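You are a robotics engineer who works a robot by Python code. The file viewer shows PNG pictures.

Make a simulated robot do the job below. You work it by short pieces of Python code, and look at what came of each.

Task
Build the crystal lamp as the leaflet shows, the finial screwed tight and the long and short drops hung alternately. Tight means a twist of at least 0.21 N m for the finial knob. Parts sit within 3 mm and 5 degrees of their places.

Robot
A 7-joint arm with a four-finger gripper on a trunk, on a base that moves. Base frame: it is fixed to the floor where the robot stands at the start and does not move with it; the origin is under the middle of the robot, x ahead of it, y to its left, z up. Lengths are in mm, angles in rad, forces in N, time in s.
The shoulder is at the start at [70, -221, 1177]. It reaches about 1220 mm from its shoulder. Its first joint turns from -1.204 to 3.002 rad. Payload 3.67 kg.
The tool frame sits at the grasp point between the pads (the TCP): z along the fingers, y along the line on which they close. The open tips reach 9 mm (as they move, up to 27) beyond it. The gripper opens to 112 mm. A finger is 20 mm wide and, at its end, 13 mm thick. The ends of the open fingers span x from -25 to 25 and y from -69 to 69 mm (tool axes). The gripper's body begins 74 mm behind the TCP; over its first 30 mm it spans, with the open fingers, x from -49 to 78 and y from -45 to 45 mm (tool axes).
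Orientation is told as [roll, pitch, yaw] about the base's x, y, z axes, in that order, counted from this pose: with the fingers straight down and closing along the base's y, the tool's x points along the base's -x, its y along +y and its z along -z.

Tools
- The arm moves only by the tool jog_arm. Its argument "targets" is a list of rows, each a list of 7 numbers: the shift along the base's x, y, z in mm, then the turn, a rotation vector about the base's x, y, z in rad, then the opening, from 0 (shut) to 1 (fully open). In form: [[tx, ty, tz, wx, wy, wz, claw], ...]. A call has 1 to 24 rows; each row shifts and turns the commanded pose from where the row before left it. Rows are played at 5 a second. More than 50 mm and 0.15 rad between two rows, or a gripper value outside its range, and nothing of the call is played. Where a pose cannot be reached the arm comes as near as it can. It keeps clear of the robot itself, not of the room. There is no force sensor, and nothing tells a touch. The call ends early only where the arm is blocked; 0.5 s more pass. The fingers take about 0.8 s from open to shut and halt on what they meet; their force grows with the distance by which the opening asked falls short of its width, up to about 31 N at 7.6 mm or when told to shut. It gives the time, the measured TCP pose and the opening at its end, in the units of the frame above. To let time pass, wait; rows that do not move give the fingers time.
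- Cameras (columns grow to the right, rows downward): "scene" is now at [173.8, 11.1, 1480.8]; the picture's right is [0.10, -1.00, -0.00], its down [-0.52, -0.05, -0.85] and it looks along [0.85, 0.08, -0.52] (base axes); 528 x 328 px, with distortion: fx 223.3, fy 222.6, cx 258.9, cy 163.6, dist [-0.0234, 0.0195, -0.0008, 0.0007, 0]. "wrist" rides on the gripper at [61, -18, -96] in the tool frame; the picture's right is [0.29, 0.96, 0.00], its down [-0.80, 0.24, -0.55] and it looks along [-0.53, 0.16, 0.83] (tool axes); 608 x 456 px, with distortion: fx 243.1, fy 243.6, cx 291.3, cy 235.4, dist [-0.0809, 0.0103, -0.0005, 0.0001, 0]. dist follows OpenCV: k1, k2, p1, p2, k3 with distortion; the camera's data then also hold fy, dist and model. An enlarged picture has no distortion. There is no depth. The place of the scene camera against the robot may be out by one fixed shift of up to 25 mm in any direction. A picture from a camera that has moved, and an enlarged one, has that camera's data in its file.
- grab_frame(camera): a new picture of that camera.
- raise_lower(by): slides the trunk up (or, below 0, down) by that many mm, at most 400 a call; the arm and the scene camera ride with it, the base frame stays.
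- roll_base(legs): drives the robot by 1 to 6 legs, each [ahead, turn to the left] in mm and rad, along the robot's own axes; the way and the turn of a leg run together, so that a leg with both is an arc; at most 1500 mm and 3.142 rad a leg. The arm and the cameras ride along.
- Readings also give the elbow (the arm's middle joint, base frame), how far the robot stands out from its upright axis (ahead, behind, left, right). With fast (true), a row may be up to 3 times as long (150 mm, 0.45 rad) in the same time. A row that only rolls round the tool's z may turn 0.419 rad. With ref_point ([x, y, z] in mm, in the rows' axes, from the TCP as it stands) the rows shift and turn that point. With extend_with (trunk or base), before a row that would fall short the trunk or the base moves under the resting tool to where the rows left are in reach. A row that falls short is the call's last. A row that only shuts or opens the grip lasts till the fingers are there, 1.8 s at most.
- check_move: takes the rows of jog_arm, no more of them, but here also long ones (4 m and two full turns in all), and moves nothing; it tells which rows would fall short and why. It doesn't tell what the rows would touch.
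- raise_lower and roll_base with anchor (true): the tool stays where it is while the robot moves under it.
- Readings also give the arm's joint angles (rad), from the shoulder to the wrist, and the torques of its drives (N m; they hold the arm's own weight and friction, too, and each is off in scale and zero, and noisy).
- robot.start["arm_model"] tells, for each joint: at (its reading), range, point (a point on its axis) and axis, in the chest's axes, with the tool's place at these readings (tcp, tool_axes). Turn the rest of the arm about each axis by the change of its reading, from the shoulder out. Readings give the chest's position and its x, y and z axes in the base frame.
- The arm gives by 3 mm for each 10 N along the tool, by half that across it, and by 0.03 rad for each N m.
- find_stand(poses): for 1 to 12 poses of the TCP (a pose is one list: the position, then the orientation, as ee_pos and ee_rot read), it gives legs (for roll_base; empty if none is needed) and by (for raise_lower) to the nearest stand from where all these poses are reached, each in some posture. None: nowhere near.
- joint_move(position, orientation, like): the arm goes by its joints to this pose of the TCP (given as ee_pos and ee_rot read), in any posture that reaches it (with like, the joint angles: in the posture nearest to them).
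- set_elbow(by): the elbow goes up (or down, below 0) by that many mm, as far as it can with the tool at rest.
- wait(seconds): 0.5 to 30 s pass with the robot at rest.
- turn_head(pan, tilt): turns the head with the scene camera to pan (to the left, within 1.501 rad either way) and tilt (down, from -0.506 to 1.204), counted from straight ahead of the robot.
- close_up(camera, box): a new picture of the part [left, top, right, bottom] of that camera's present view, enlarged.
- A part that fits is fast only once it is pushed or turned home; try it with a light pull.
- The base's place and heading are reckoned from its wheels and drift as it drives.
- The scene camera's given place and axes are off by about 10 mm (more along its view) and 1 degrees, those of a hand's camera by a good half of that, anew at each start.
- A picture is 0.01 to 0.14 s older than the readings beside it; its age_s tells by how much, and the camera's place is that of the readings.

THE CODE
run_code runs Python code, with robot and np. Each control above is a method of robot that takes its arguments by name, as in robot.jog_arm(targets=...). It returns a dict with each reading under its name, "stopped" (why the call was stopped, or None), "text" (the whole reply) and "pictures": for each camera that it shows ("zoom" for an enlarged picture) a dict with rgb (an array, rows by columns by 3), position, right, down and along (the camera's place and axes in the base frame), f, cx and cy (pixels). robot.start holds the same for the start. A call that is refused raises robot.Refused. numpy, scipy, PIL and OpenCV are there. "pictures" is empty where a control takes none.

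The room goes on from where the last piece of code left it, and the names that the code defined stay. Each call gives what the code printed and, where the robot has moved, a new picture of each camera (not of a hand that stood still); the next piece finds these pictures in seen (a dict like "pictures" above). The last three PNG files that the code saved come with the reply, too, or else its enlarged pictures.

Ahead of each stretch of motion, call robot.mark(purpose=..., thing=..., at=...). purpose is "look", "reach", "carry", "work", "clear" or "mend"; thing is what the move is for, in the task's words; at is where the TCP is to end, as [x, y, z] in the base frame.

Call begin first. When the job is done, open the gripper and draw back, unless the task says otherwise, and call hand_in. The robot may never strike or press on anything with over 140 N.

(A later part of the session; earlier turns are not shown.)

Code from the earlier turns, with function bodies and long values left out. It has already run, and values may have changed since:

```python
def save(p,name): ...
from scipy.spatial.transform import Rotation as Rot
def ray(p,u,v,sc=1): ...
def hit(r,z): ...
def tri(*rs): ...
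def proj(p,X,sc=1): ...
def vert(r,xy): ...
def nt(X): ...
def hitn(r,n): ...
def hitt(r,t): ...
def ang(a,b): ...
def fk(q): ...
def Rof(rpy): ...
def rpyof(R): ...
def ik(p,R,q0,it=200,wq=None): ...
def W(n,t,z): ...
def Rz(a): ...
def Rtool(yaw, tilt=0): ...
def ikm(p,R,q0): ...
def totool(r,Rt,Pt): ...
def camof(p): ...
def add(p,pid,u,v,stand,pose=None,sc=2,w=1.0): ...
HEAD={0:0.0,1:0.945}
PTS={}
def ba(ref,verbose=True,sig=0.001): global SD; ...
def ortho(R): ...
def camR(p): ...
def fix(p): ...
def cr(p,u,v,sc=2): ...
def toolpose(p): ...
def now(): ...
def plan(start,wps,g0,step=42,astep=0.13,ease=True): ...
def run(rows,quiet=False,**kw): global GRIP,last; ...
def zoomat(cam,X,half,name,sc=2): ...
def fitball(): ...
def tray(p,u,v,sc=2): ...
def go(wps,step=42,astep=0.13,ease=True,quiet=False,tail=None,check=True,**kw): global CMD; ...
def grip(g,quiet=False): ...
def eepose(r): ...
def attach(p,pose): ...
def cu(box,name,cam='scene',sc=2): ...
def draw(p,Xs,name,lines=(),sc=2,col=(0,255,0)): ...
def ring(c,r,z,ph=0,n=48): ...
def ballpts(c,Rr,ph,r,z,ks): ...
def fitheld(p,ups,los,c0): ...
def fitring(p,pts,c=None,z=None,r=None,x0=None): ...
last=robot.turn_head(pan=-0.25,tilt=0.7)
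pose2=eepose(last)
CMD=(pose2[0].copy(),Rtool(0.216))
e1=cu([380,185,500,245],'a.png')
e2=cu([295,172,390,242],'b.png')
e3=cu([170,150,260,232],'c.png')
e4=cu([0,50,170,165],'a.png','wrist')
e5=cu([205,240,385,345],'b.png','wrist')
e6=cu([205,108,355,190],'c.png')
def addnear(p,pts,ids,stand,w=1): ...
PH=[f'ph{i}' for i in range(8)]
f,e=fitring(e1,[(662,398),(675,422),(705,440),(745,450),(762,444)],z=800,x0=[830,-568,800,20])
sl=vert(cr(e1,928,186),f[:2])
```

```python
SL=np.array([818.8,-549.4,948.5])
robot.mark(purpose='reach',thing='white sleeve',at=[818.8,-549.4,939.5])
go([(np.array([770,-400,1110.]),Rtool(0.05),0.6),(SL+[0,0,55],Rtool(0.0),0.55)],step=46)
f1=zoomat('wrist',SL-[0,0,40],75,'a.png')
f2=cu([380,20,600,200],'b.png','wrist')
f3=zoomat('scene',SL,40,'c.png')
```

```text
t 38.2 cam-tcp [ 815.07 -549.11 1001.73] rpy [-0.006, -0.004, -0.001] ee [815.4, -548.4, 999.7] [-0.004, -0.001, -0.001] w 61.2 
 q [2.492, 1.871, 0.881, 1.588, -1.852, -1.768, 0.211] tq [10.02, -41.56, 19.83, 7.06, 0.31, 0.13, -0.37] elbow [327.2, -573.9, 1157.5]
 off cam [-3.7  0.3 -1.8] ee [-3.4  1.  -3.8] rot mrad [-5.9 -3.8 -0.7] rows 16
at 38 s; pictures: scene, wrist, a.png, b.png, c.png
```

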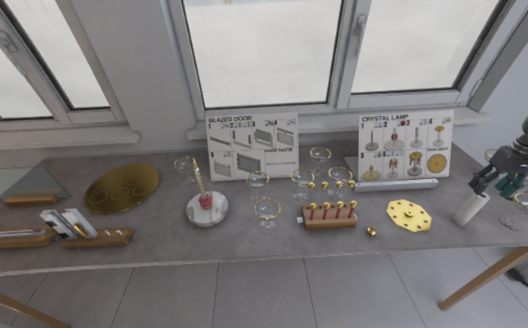

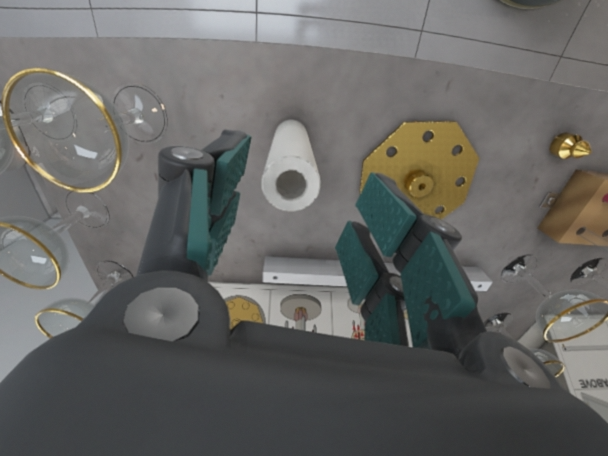

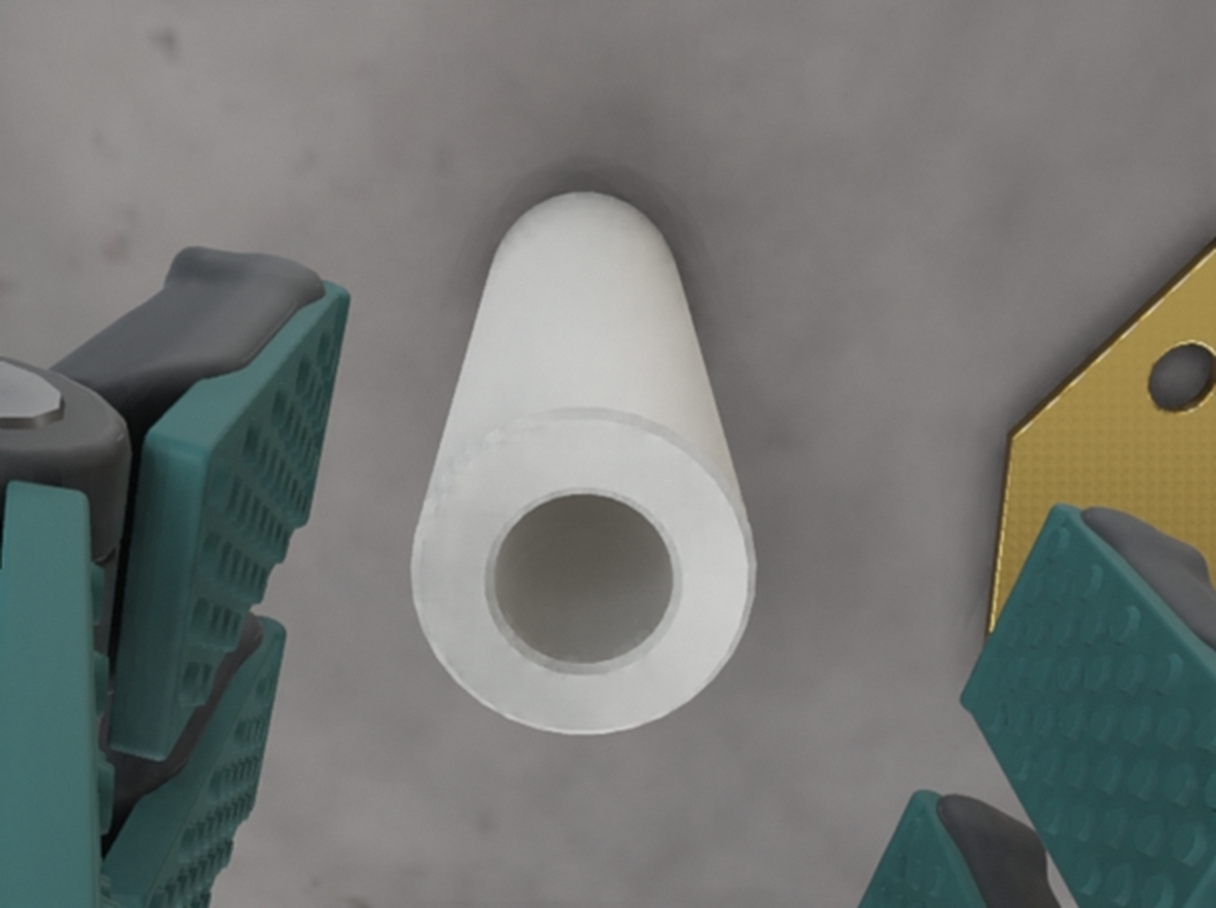

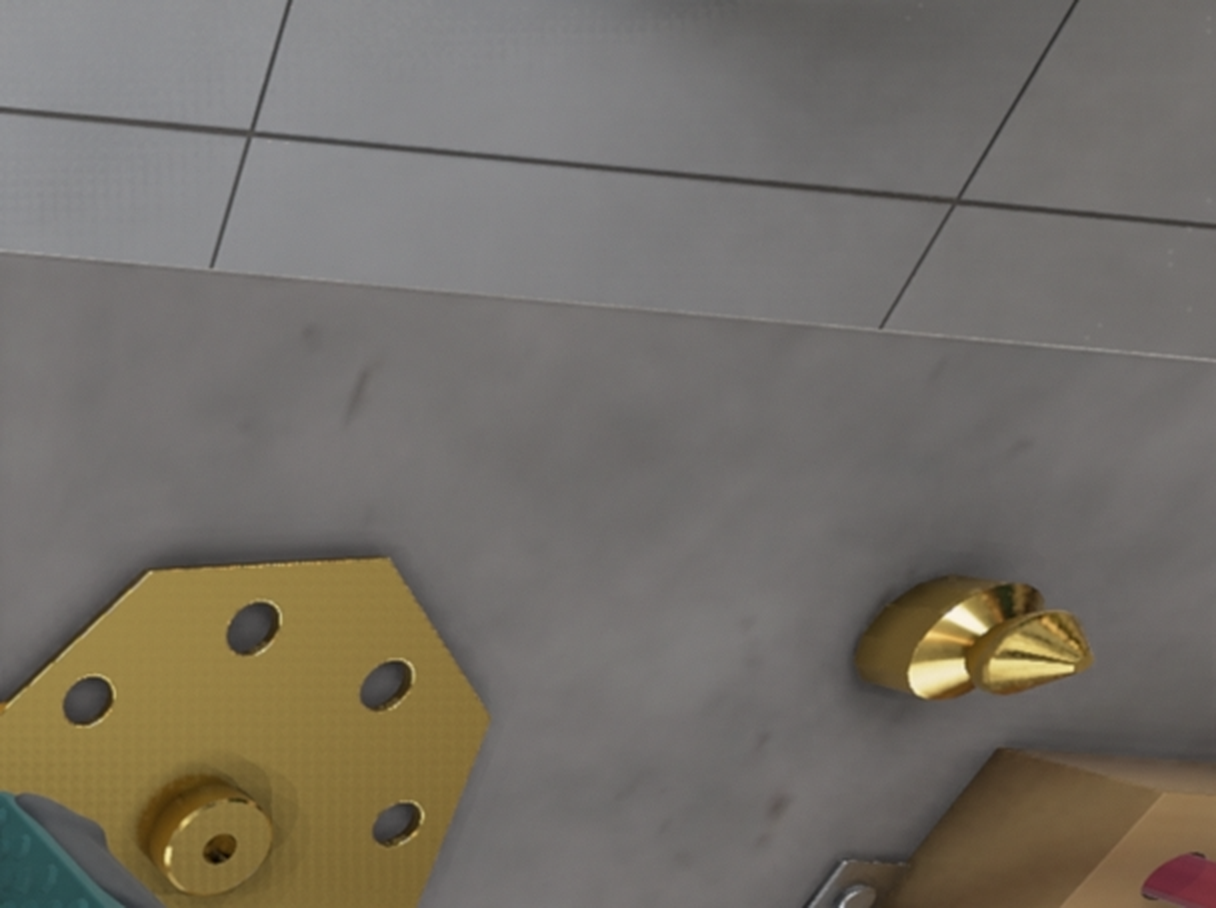

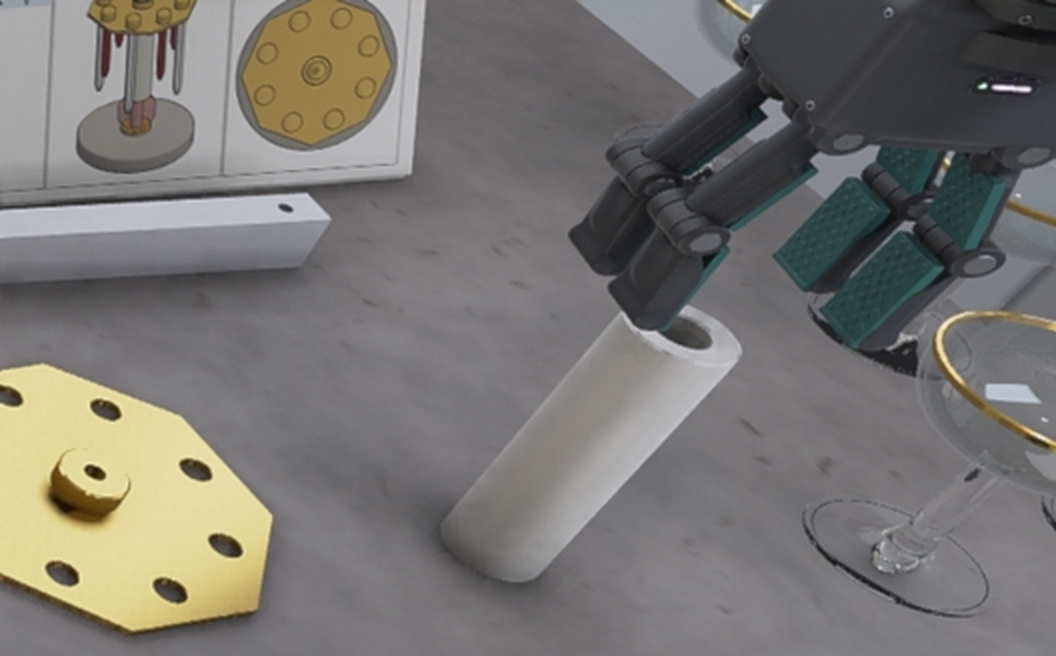

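```python
print(last['chest position'],last['robot x, y, heading'],f3['position'],e1['position'])
inner=[(485,580),(510,520),(584,488),(655,515),(683,583),(657,646),(584,674),(512,645)]
outer=[(411,570),(460,683),(584,735),(705,687),(756,572),(705,455),(584,408),(462,455)]
fi,e=fitring(f1,inner,z=948.5,x0=[819,-549,948,10]);print(fi,e);print(fitring(f1,outer,z=947.7,x0=[819,-549,948,19]))
print('foot',fitring(f1,[(497,252),(525,213),(584,192),(640,211),(670,250)],z=800.5,r=19,x0=[819,-549,800,19]))
u,v=proj(fix(f1),fi[:3],2)[0];add(f1,'sltop',u,v,2)
addnear(f2,[(89,700),(253,627),(386,685),(398,823)],PH,2);add(f2,'boss',220,848,2);add(f2,'fintip',1082,660,2);add(f2,'rackFRb',1001,749,2);add(f2,'rackFRt',1163,794,2)
add(f3,'boss',95,472,2)
ba(2)
for k in ['sltop','rodtip','boss','ph0','fintip','rackFRt','rackFRb']: print(k,PTS[k],SD[k])
```

```text
[29.0, 37.5, 1276.6] [4.5, 78.0, 0.432] [ 192.7   71.1 1562. ] [ 168.9  121.8 1560.5]
[ 819.39 -551.6   948.5    10.78] 0.05486645065114182
(array([ 819.41, -551.67,  947.7 ,   18.81]), np.float64(0.04913828789073138))
foot (array([ 819.7 , -551.54,  800.5 ,   19.  ]), np.float64(0.10292010313752584))
cal [[-5.0, 6.2, 5.2], [3.8, -0.4, 8.6], [-5.1, 4.7, 6.9], [11.7, 4.1, 11.9], [0.1, -2.1, -12.1]]
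sd [[0.3, 0.3, 0.4], [1.4, 1.4, 0.6], [3.2, 6.2, 4.6], [2.2, 2.0, 1.2], [1.5, 3.1, 6.8]]
stands {0: array([-2.12,  1.3 , -1.48]), 1: array([ 0.57, -2.1 , -5.47])}
rms 0.62 [('balltop', 'scene', 1, np.float64(2.9)), ('LFAb', 'scene', 2, np.float64(2.1)), ('Lbl', 'scene', 1, np.float64(2.0)), ('L56', 'scene', 2, np.float64(1.7)), ('Lar3', 'scene', 0, np.float64(1.4)), (('tool', 5, -56, 9), 'scene', 0, np.float64(1.3))]
sltop [ 819.56 -551.61  947.66] [0.98 0.56 2.02]
rodtip [ 735.5   418.82 1060.46] [1.18 1.25 0.61]
boss [ 824.89 -380.    815.02] [0.57 0.77 0.85]
ph0 [ 850.11 -327.73  802.75] [0.72 0.86 0.64]
fintip [ 719.74 -222.03  837.84] [0.55 0.84 0.67]
rackFRt [ 738.16 -168.13  837.59] [0.58 0.83 0.7 ]
rackFRb [ 737.53 -167.98  798.78] [0.61 0.86 0.74]
at 38 s; pictures: none, as the robot has not moved
```

```python
def offs(): return np.array(last['ee_pos'])-CMD[0]
SL=np.array([819.5,-551.6,948.])
Gs=SL-[0,0,9]
go([(Gs-offs(),None,0.47)],step=25)
print(np.array(last['ee_pos'])-Gs,last['chest position'])
f4=cu([190,60,430,330],'a.png','wrist')
```

```text
t 40.6 cam-tcp [ 822.43 -553.54  943.89] rpy [-0.002, -0.002, -0.002] ee [819.8, -552.0, 941.0] [-0.001, -0.002, -0.002] w 51.9 
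 q [2.482, 1.871, 0.777, 1.534, -1.843, -1.646, 0.192] tq [8.42, -40.08, 20.74, 6.91, 0.45, -0.02, -0.36] elbow [328.0, -572.4, 1157.5]
 off cam [-0.5 -0.9  1.1] ee [-3.1  0.6 -1.8] rot mrad [-2.1 -2.  -2.4] rows 4
[ 0.3 -0.4  2. ] [28.3, 41.8, 1278.5]
at 41 s; pictures: scene, wrist, a.png
```

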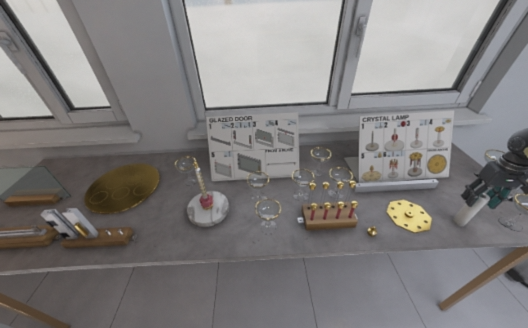

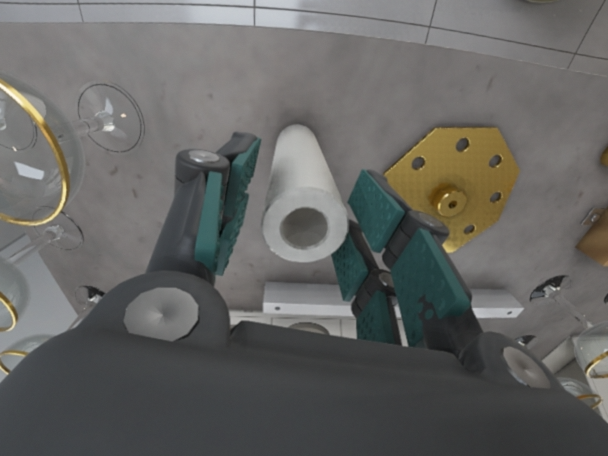

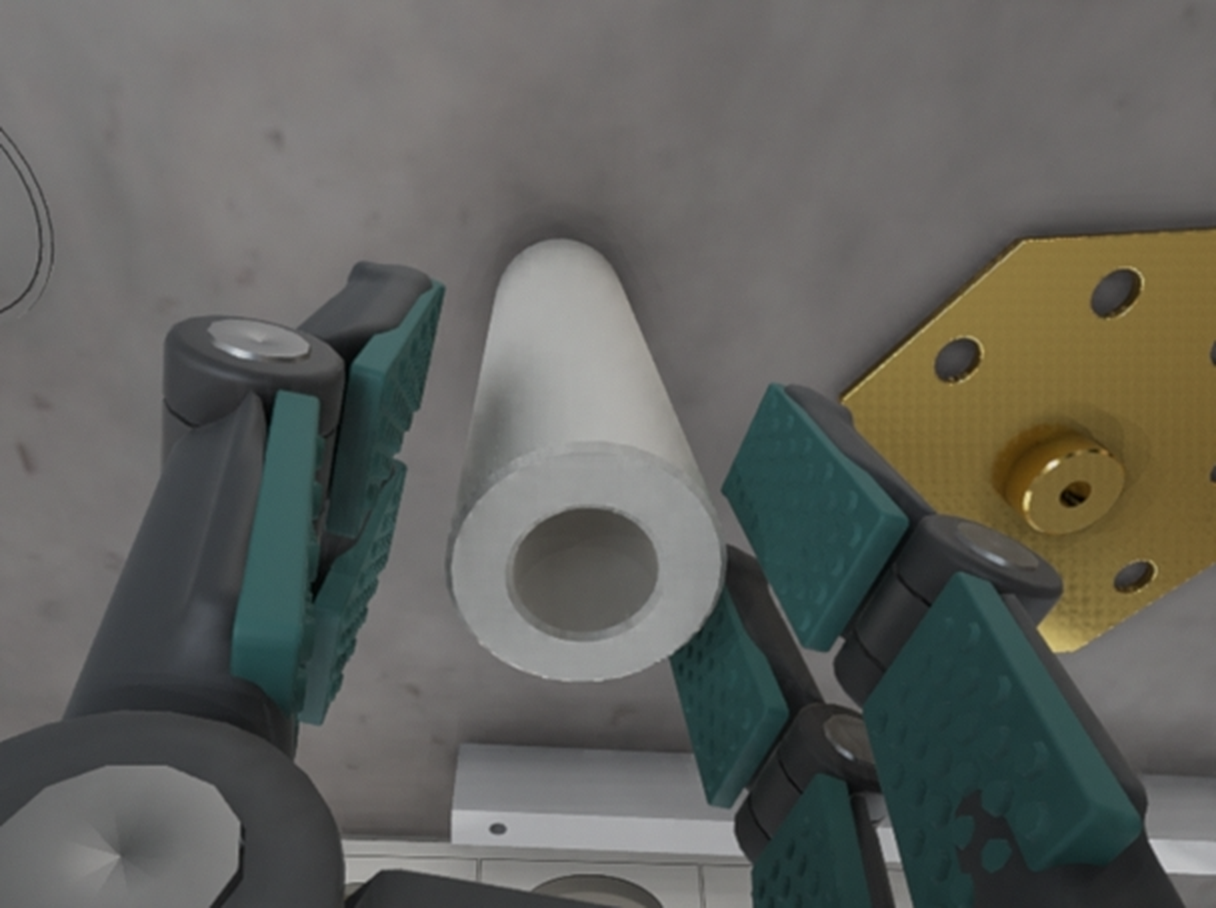

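```python
fi,e=fitring(f4,[(506,570),(530,524),(584,505),(638,524),(661,572),(639,621),(584,641),(528,621)],r=10.78,x0=[819,-549,948,10]);print(fi,e)
fi,e=fitring(f4,[(506,570),(530,524),(584,505),(638,524),(661,572),(639,621),(584,641),(528,621)],z=948,x0=[819,-549,948,10]);print(fi,e)
grip(0.0)
f5=cu([190,60,430,330],'a.png','wrist')
ROD=PTS['rodtip'].copy()
ztop=ROD[2]+15+141
robot.mark(purpose='carry',thing='white sleeve',at=[ROD[0],ROD[1],1024])
Pc=CMD[0].copy()
if 33<last['width']<40:
    go([(Pc+[-3,8,70],None,0),(np.array([790,-330,1175.]),Rtool(0.1),0),(np.array([745,250,ztop+12]),Rtool(0.4),0),(np.r_[ROD[:2],ztop],Rtool(0.5),0)],step=48)
    g1=cu([190,20,430,290],'b.png','wrist')
    g2=zoomat('scene',ROD+[0,0,0],45,'c.png')
```

```text
[ 819.55 -550.57  946.59   10.78] 0.16160098865358696
[ 818.73 -550.91  948.     10.61] 0.15906398378157505
t 41.4 cam-tcp [ 820.63 -552.28  943.06] rpy [-0.005, -0.001, -0.003] ee [820.6, -552.5, 942.9] [-0.002, -0.002, -0.003] w 35.5 
 q [2.48, 1.868, 0.775, 1.532, -1.843, -1.644, 0.192] tq [8.97, -38.91, 20.03, 5.86, 0.47, -0.07, -0.29] elbow [325.8, -571.8, 1158.8]
t 48.1 cam-tcp [ 732.61  422.35 1220.44] rpy [-0.003, -0.001, 0.5] ee [735.3, 423.6, 1219.1] [0.0, -0.002, 0.502] w 35.5 
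 q [2.093, 0.354, 1.124, 1.494, -1.059, -1.388, 0.918] tq [45.61, -0.91, 19.29, -6.89, 0.32, 0.09, -0.22] elbow [632.9, -40.0, 1507.6]
 off cam [-2.9  3.5  4. ] ee [-0.2  4.8  2.6] rot mrad [-1.6 -2.4 -0.3] rows 25
at 48 s; pictures: scene, wrist, a.png, b.png, c.png
```

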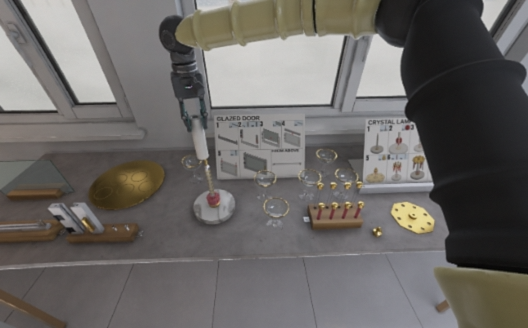

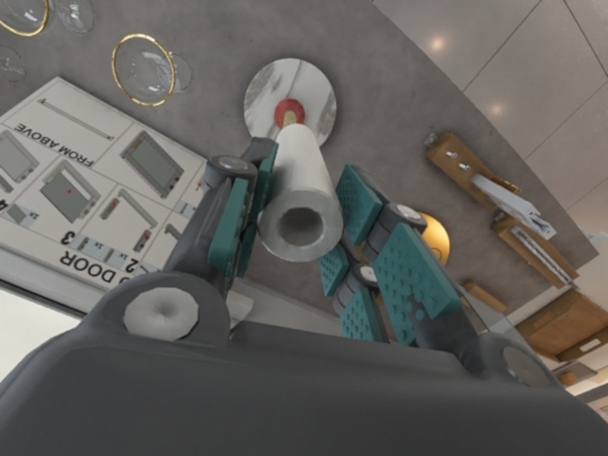

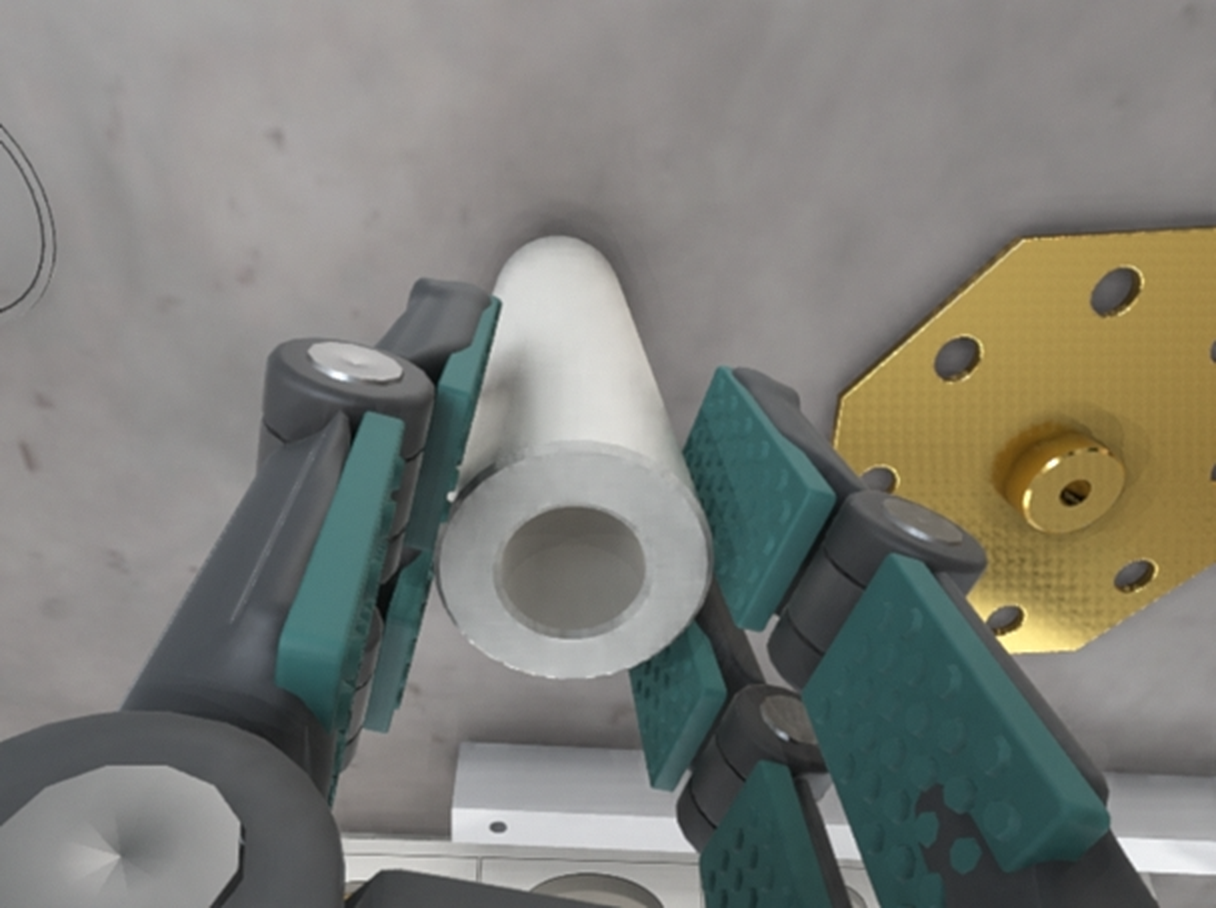

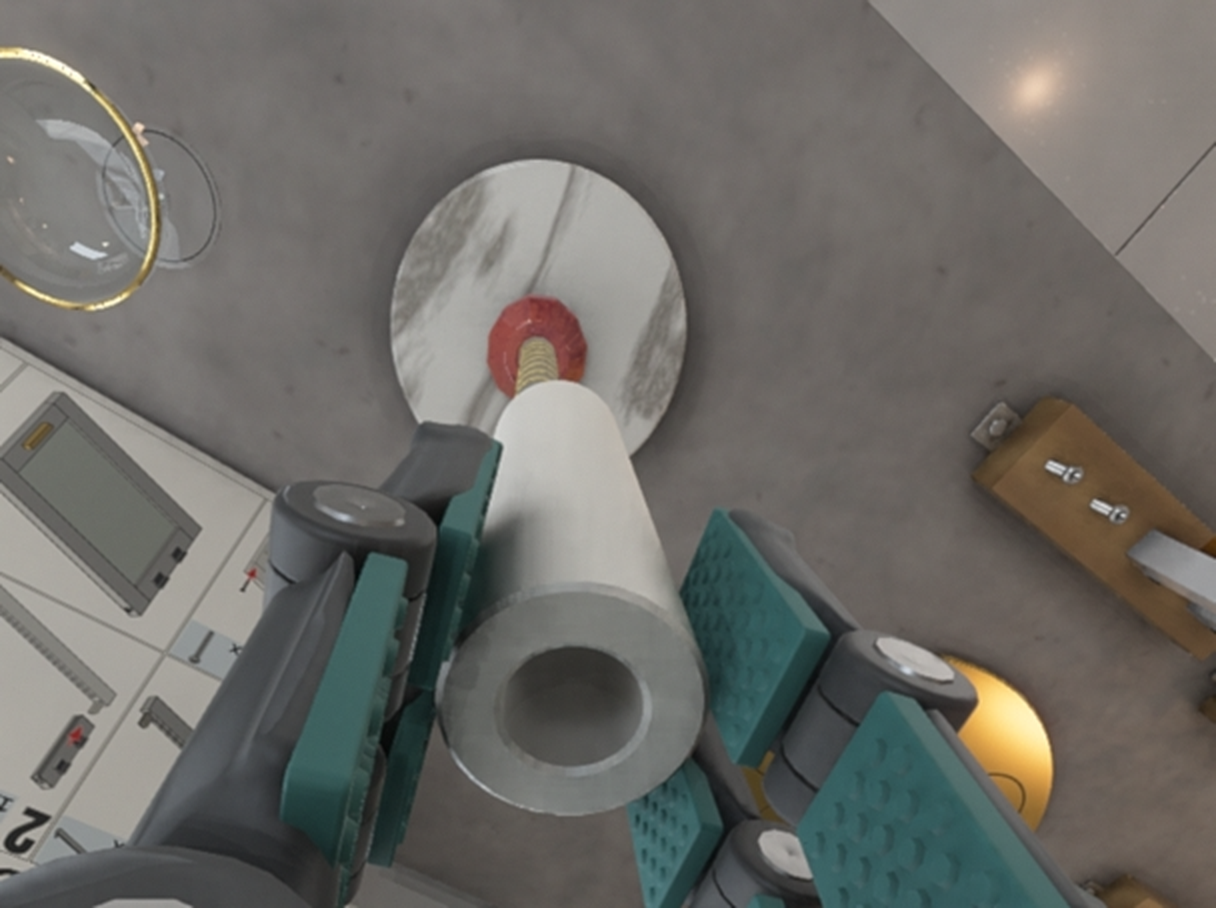

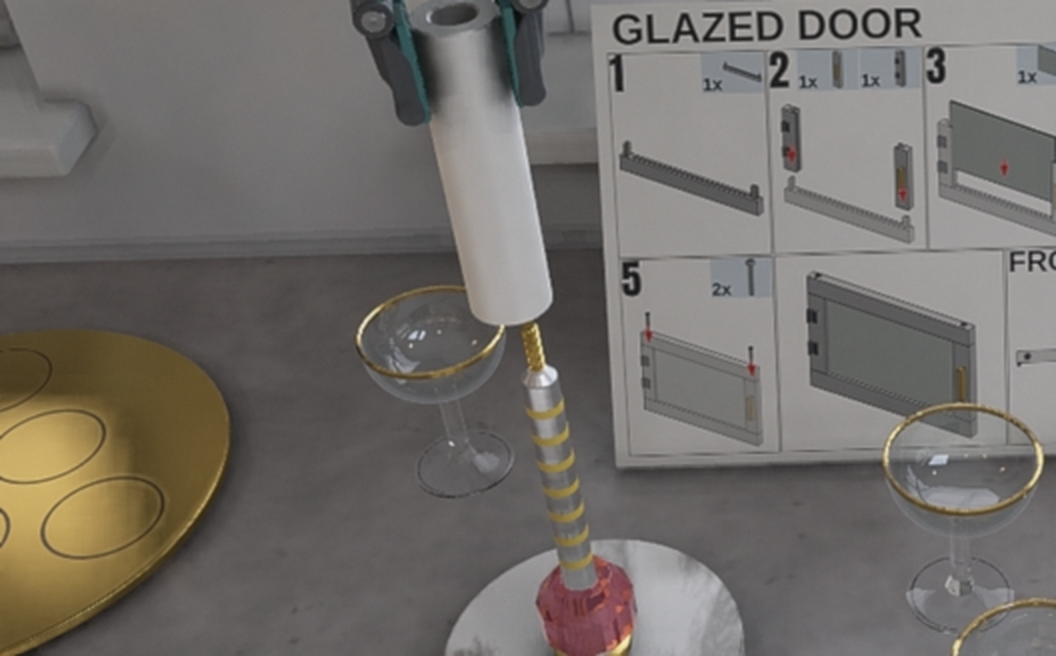

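```python
P,R=g1['ee']
top,e=fitring(g1,[(496,708),(520,663),(574,645),(629,664),(653,710),(630,757),(574,777),(518,755)],r=10.7,x0=[735,423,1225,10]);print('top',top,e,R.T@(top[:3]-P))
bot,e=fitring(g1,[(502,416),(524,390),(558,380),(592,390),(613,418)],z=top[2]-147.3,r=18.8,x0=[735,423,1080,19]);print('bot',bot,e,R.T@(bot[:3]-P))
mb,e=fitring(g1,[(390,320),(412,232),(470,177),(538,159),(610,181),(665,238),(687,320),(670,402),(636,452),(402,390)],z=824,x0=[735,419,824,82]);print('marble',mb,e)
rf,e=fitring(g1,[(518,356),(523,342),(537,337),(551,342),(557,356)],z=882.5,r=8.7,x0=[735,419,882,9]);print('rod foot',rf,e)
print('scene: sleeve bottom',fitring(g2,[(471,308),(485,321),(512,325),(540,316),(552,300)],z=bot[2],r=18.8,x0=[735,423,1080,19]),'rod',hit(cr(g2,541,378),ROD[2]-34),hit(cr(g2,529,325),ROD[2]))
print(last['chest position'],ROD)
```

```text
top [ 734.71  423.3  1225.86   10.7 ] 0.13510405510578383 [ 0.64  0.01 -6.76]
bot [ 733.33  422.77 1078.56   18.8 ] 0.16853731863889862 [  2.36   0.4  140.53]
marble [737.02 418.67 824.    85.49] 0.371252975821794
rod foot [736.51 417.48 882.5    8.7 ] 0.8616518981794765
scene: sleeve bottom (array([ 731.18,  421.63, 1078.56,   18.8 ]), np.float64(0.33224252128285414)) rod [ 736.99  418.2  1026.46] [ 736.14  418.39 1060.46]
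[10.9, 79.9, 1275.0] [ 735.5   418.82 1060.46]
at 48 s; pictures: none, as the robot has not moved
```

```python
ROD=np.array([736.6,418.6,1060.5])
Rn=Rot.from_rotvec([0.0025,-0.007,0]).as_matrix()@CMD[1]
tgt=np.array([736.6+0.6,418.6+0.2,1207.])
go([(tgt-offs(),Rn,0)],step=12)
e=tgt-np.array(last['ee_pos']);print('err',e)
if np.abs(e[:2]).max()<2.5:
    go([(CMD[0]+[e[0],e[1],-18],None,0),(CMD[0]+[e[0],e[1],-65],None,0)],step=15)
g3=cu([190,20,430,290],'a.png','wrist')
g4=zoomat('scene',ROD+[0,0,-40],45,'b.png')
```

```text
t 49.0 cam-tcp [ 737.56  415.59 1205.47] rpy [-0.006, -0.011, 0.499] ee [736.0, 416.6, 1205.6] [-0.003, -0.01, 0.498] w 35.5 
 q [2.089, 0.367, 1.108, 1.517, -1.075, -1.361, 0.922] tq [45.81, -0.72, 18.9, -6.45, 0.3, 0.09, -0.28] elbow [630.2, -46.0, 1504.4]
 off cam [0.2 1.6 1.1] ee [-1.4  2.6  1.2] rot mrad [-2.2 -5.1 -0.9] rows 2
err [1.2 2.2 1.4]
t 51.1 cam-tcp [ 737.53  416.17 1141.59] rpy [-0.003, -0.01, 0.499] ee [737.3, 417.5, 1140.8] [0.001, -0.01, 0.499] w 35.5 
 q [2.028, 0.367, 1.079, 1.546, -1.129, -1.286, 0.948] tq [47.43, 0.34, 18.63, -5.58, 0.19, -0.13, -0.44] elbow [645.1, -40.9, 1479.1]
 off cam [-1.1 -0.   2.2] ee [-1.3  1.3  1.4] rot mrad [-0.2 -3.6 -1.2] rows 6
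at 51 s; pictures: scene, wrist, a.png, b.png
```

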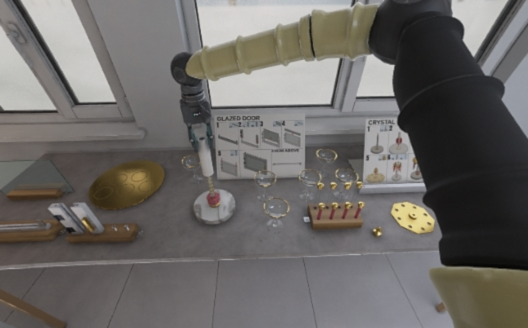

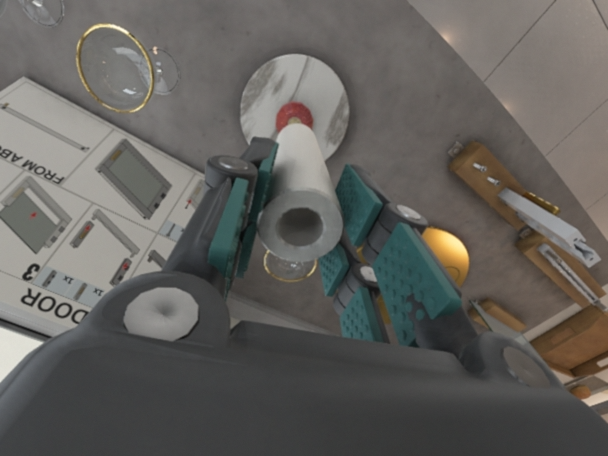

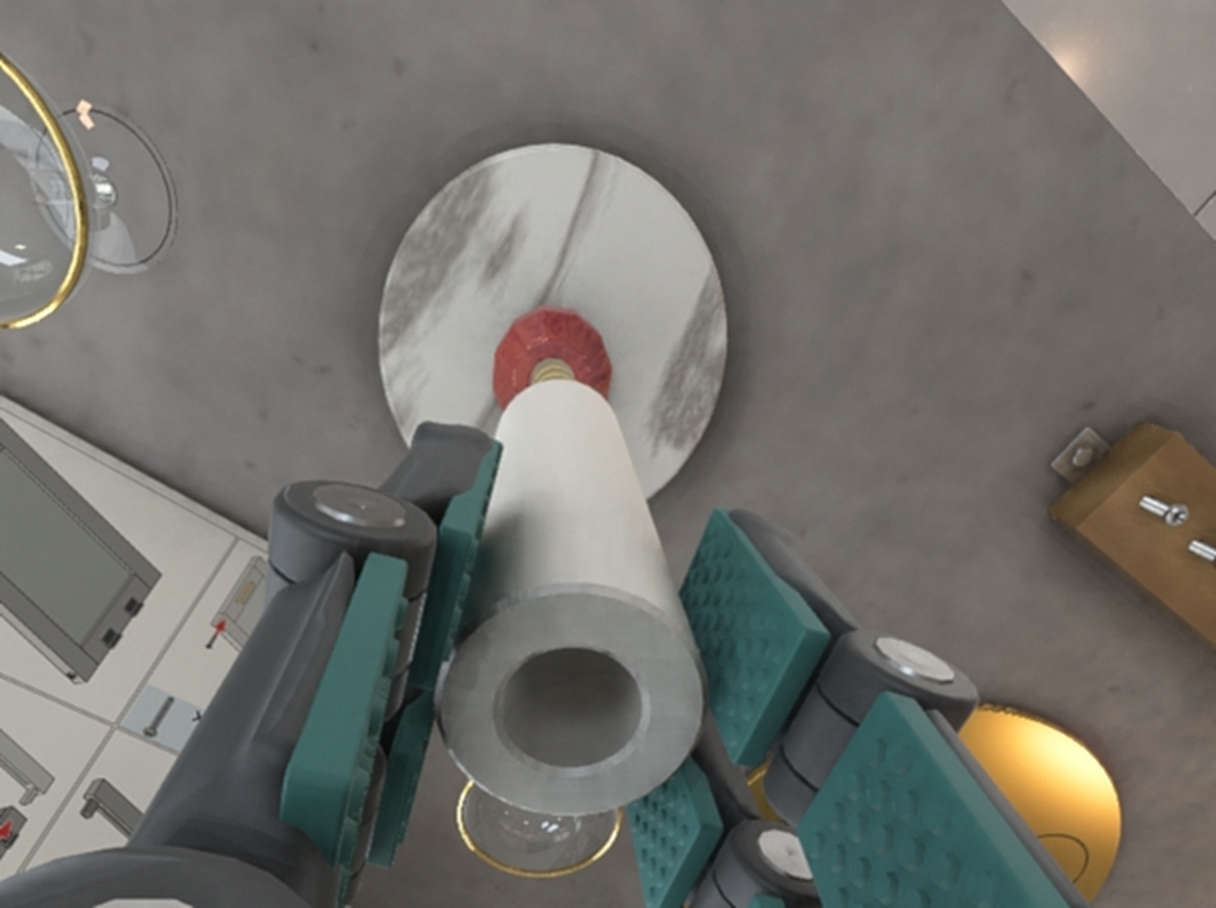

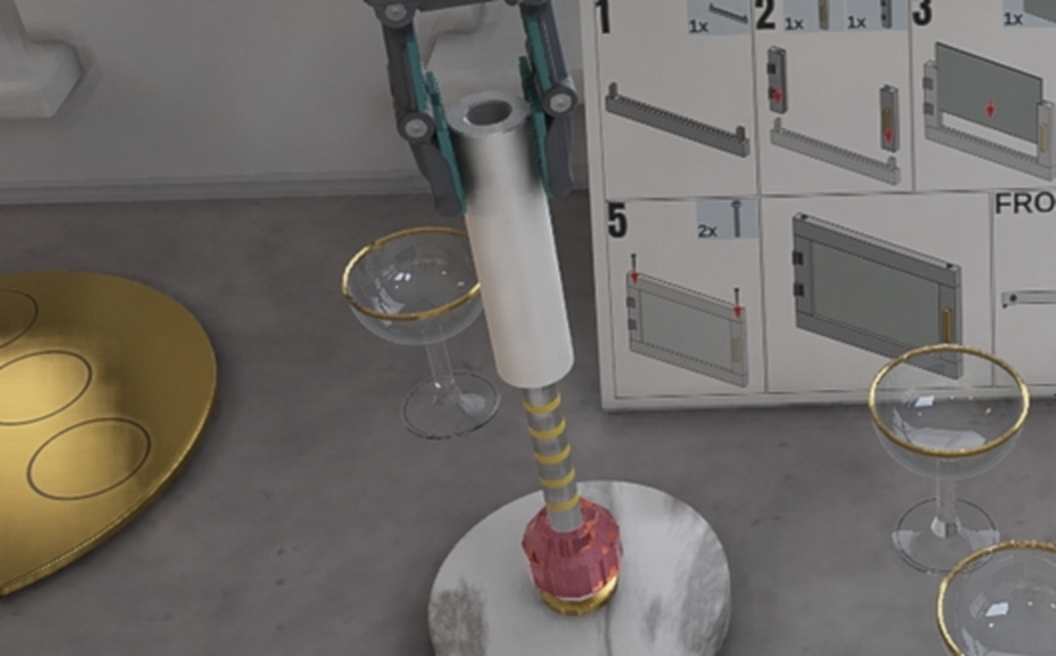

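```python
tgt=np.array([737.2,418.6,1024.0])
go([(tgt-offs()+[0,0,8],None,0),(tgt-offs(),None,0)],step=22)
g5=cu([220,120,400,300],'a.png','wrist')
robot.mark(purpose='clear',thing='white sleeve',at=[730,400,1110])
grip(0.5)
g6=cu([220,120,400,300],'b.png','wrist')
g7=zoomat('scene',ROD+[0,0,-110],45,'c.png')
```

```text
t 52.9 cam-tcp [ 737.84  418.73 1027.96] rpy [-0.003, -0.013, 0.502] ee [737.9, 419.1, 1026.6] [0.001, -0.012, 0.499] w 35.5 
 q [1.911, 0.346, 1.016, 1.557, -1.227, -1.159, 0.986] tq [41.18, 0.22, 14.05, -4.6, 0.03, -0.36, -0.34] elbow [661.5, -23.2, 1425.1]
 off cam [-0.7  1.4  5.4] ee [-0.6  1.8  4. ] rot mrad [ 0.9 -6.2  1.9] rows 7
t 53.7 cam-tcp [ 736.78  417.79 1023.82] rpy [-0.004, -0.013, 0.5] ee [737.9, 418.0, 1021.9] [-0.001, -0.012, 0.499] w 55.8 
 q [1.909, 0.347, 1.012, 1.557, -1.229, -1.154, 0.988] tq [47.62, -1.37, 18.22, -2.67, 0.21, 0.04, -0.22] elbow [662.5, -22.9, 1424.8]
at 54 s; pictures: scene, wrist, a.png, b.png, c.png
```

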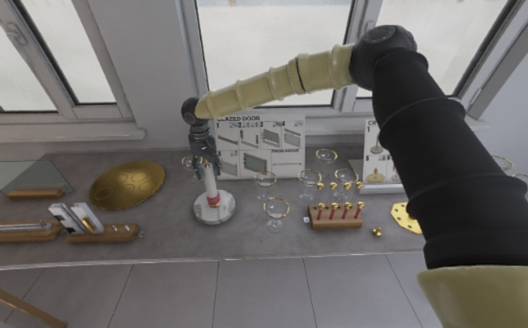

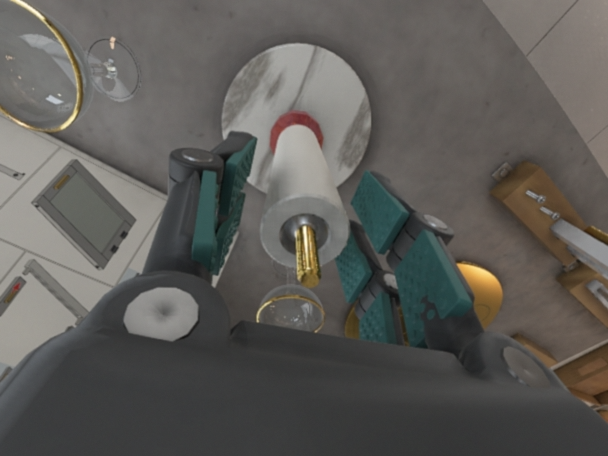

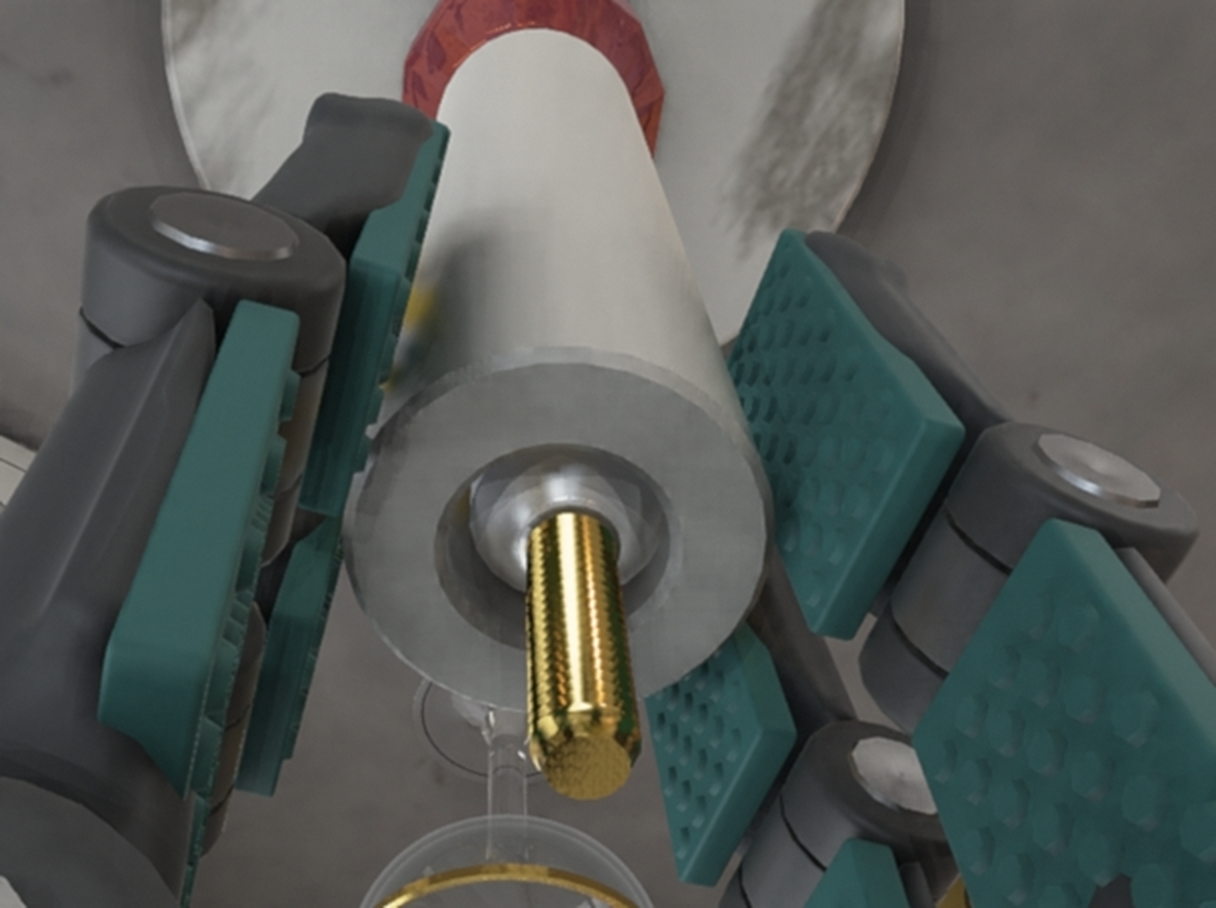

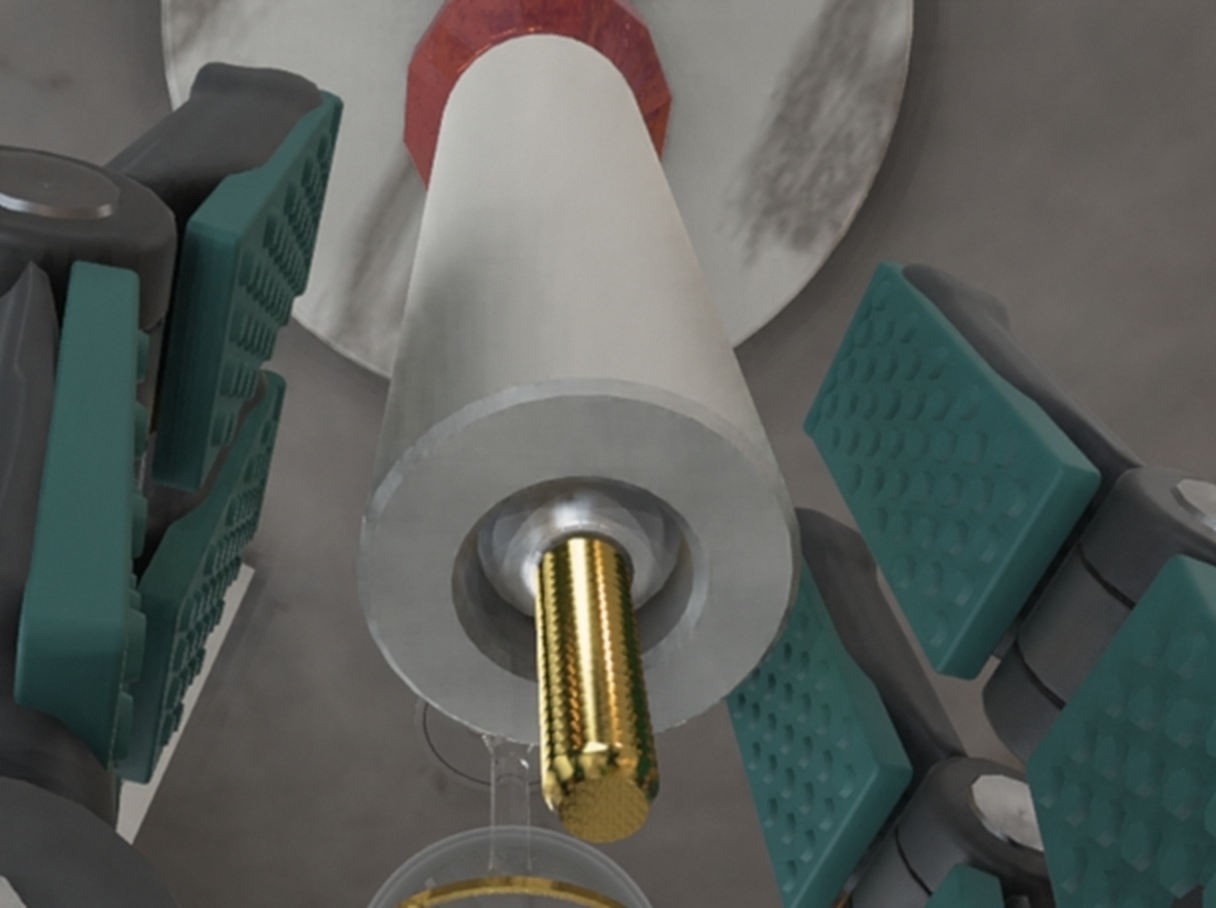

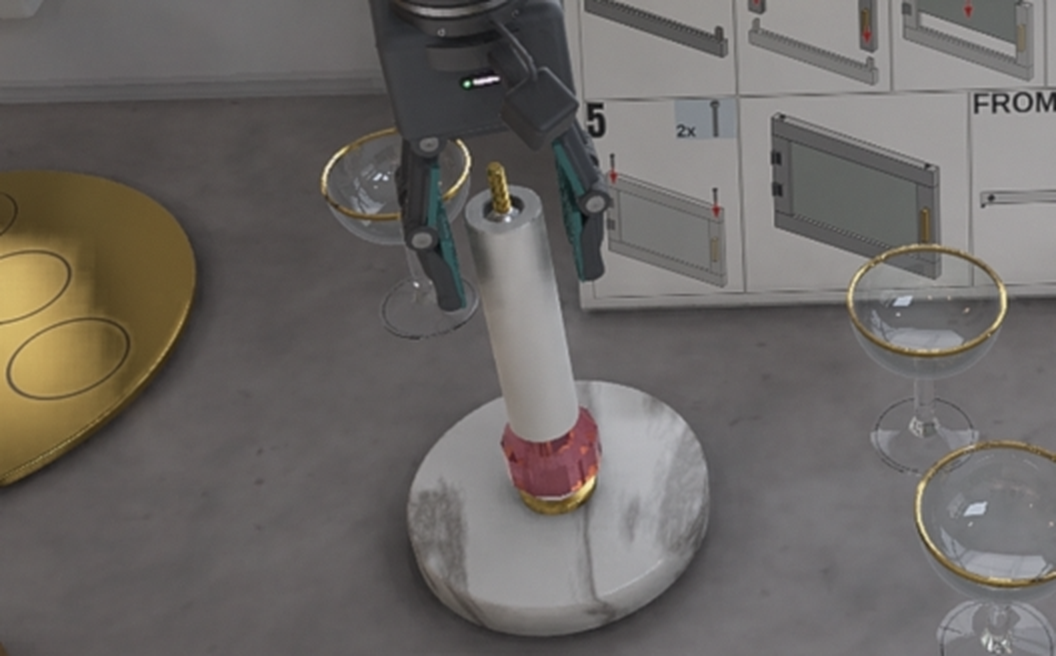

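```python
add(g6,'stud',605,806,2);add(g5,'stud',588,766,2,w=.5);add(g7,'stud',494,166,2,w=.5)
YL=0.5
robot.mark(purpose='clear',thing='white sleeve',at=[737,418,1095])
go([(np.array([737.5,417.5,1095.]),Rtool(YL),0.45)],step=30)
h1=cu([250,110,350,210],'a.png','wrist')
h2=cu([0,80,260,330],'b.png','wrist')
```

```text
t 54.9 cam-tcp [ 737.91  420.8  1095.65] rpy [0.001, -0.006, 0.5] ee [737.2, 419.2, 1095.5] [0.001, -0.005, 0.5] w 50.7 
 q [1.981, 0.358, 1.054, 1.55, -1.161, -1.237, 0.96] tq [46.59, -1.1, 19.03, -4.42, 0.48, -0.13, -0.36] elbow [651.4, -32.4, 1459.9]
 off cam [0.4 3.3 0.6] ee [-0.3  1.7  0.5] rot mrad [ 3.1 -4.6 -0.3] rows 4
at 55 s; pictures: scene, wrist, a.png, b.png
```

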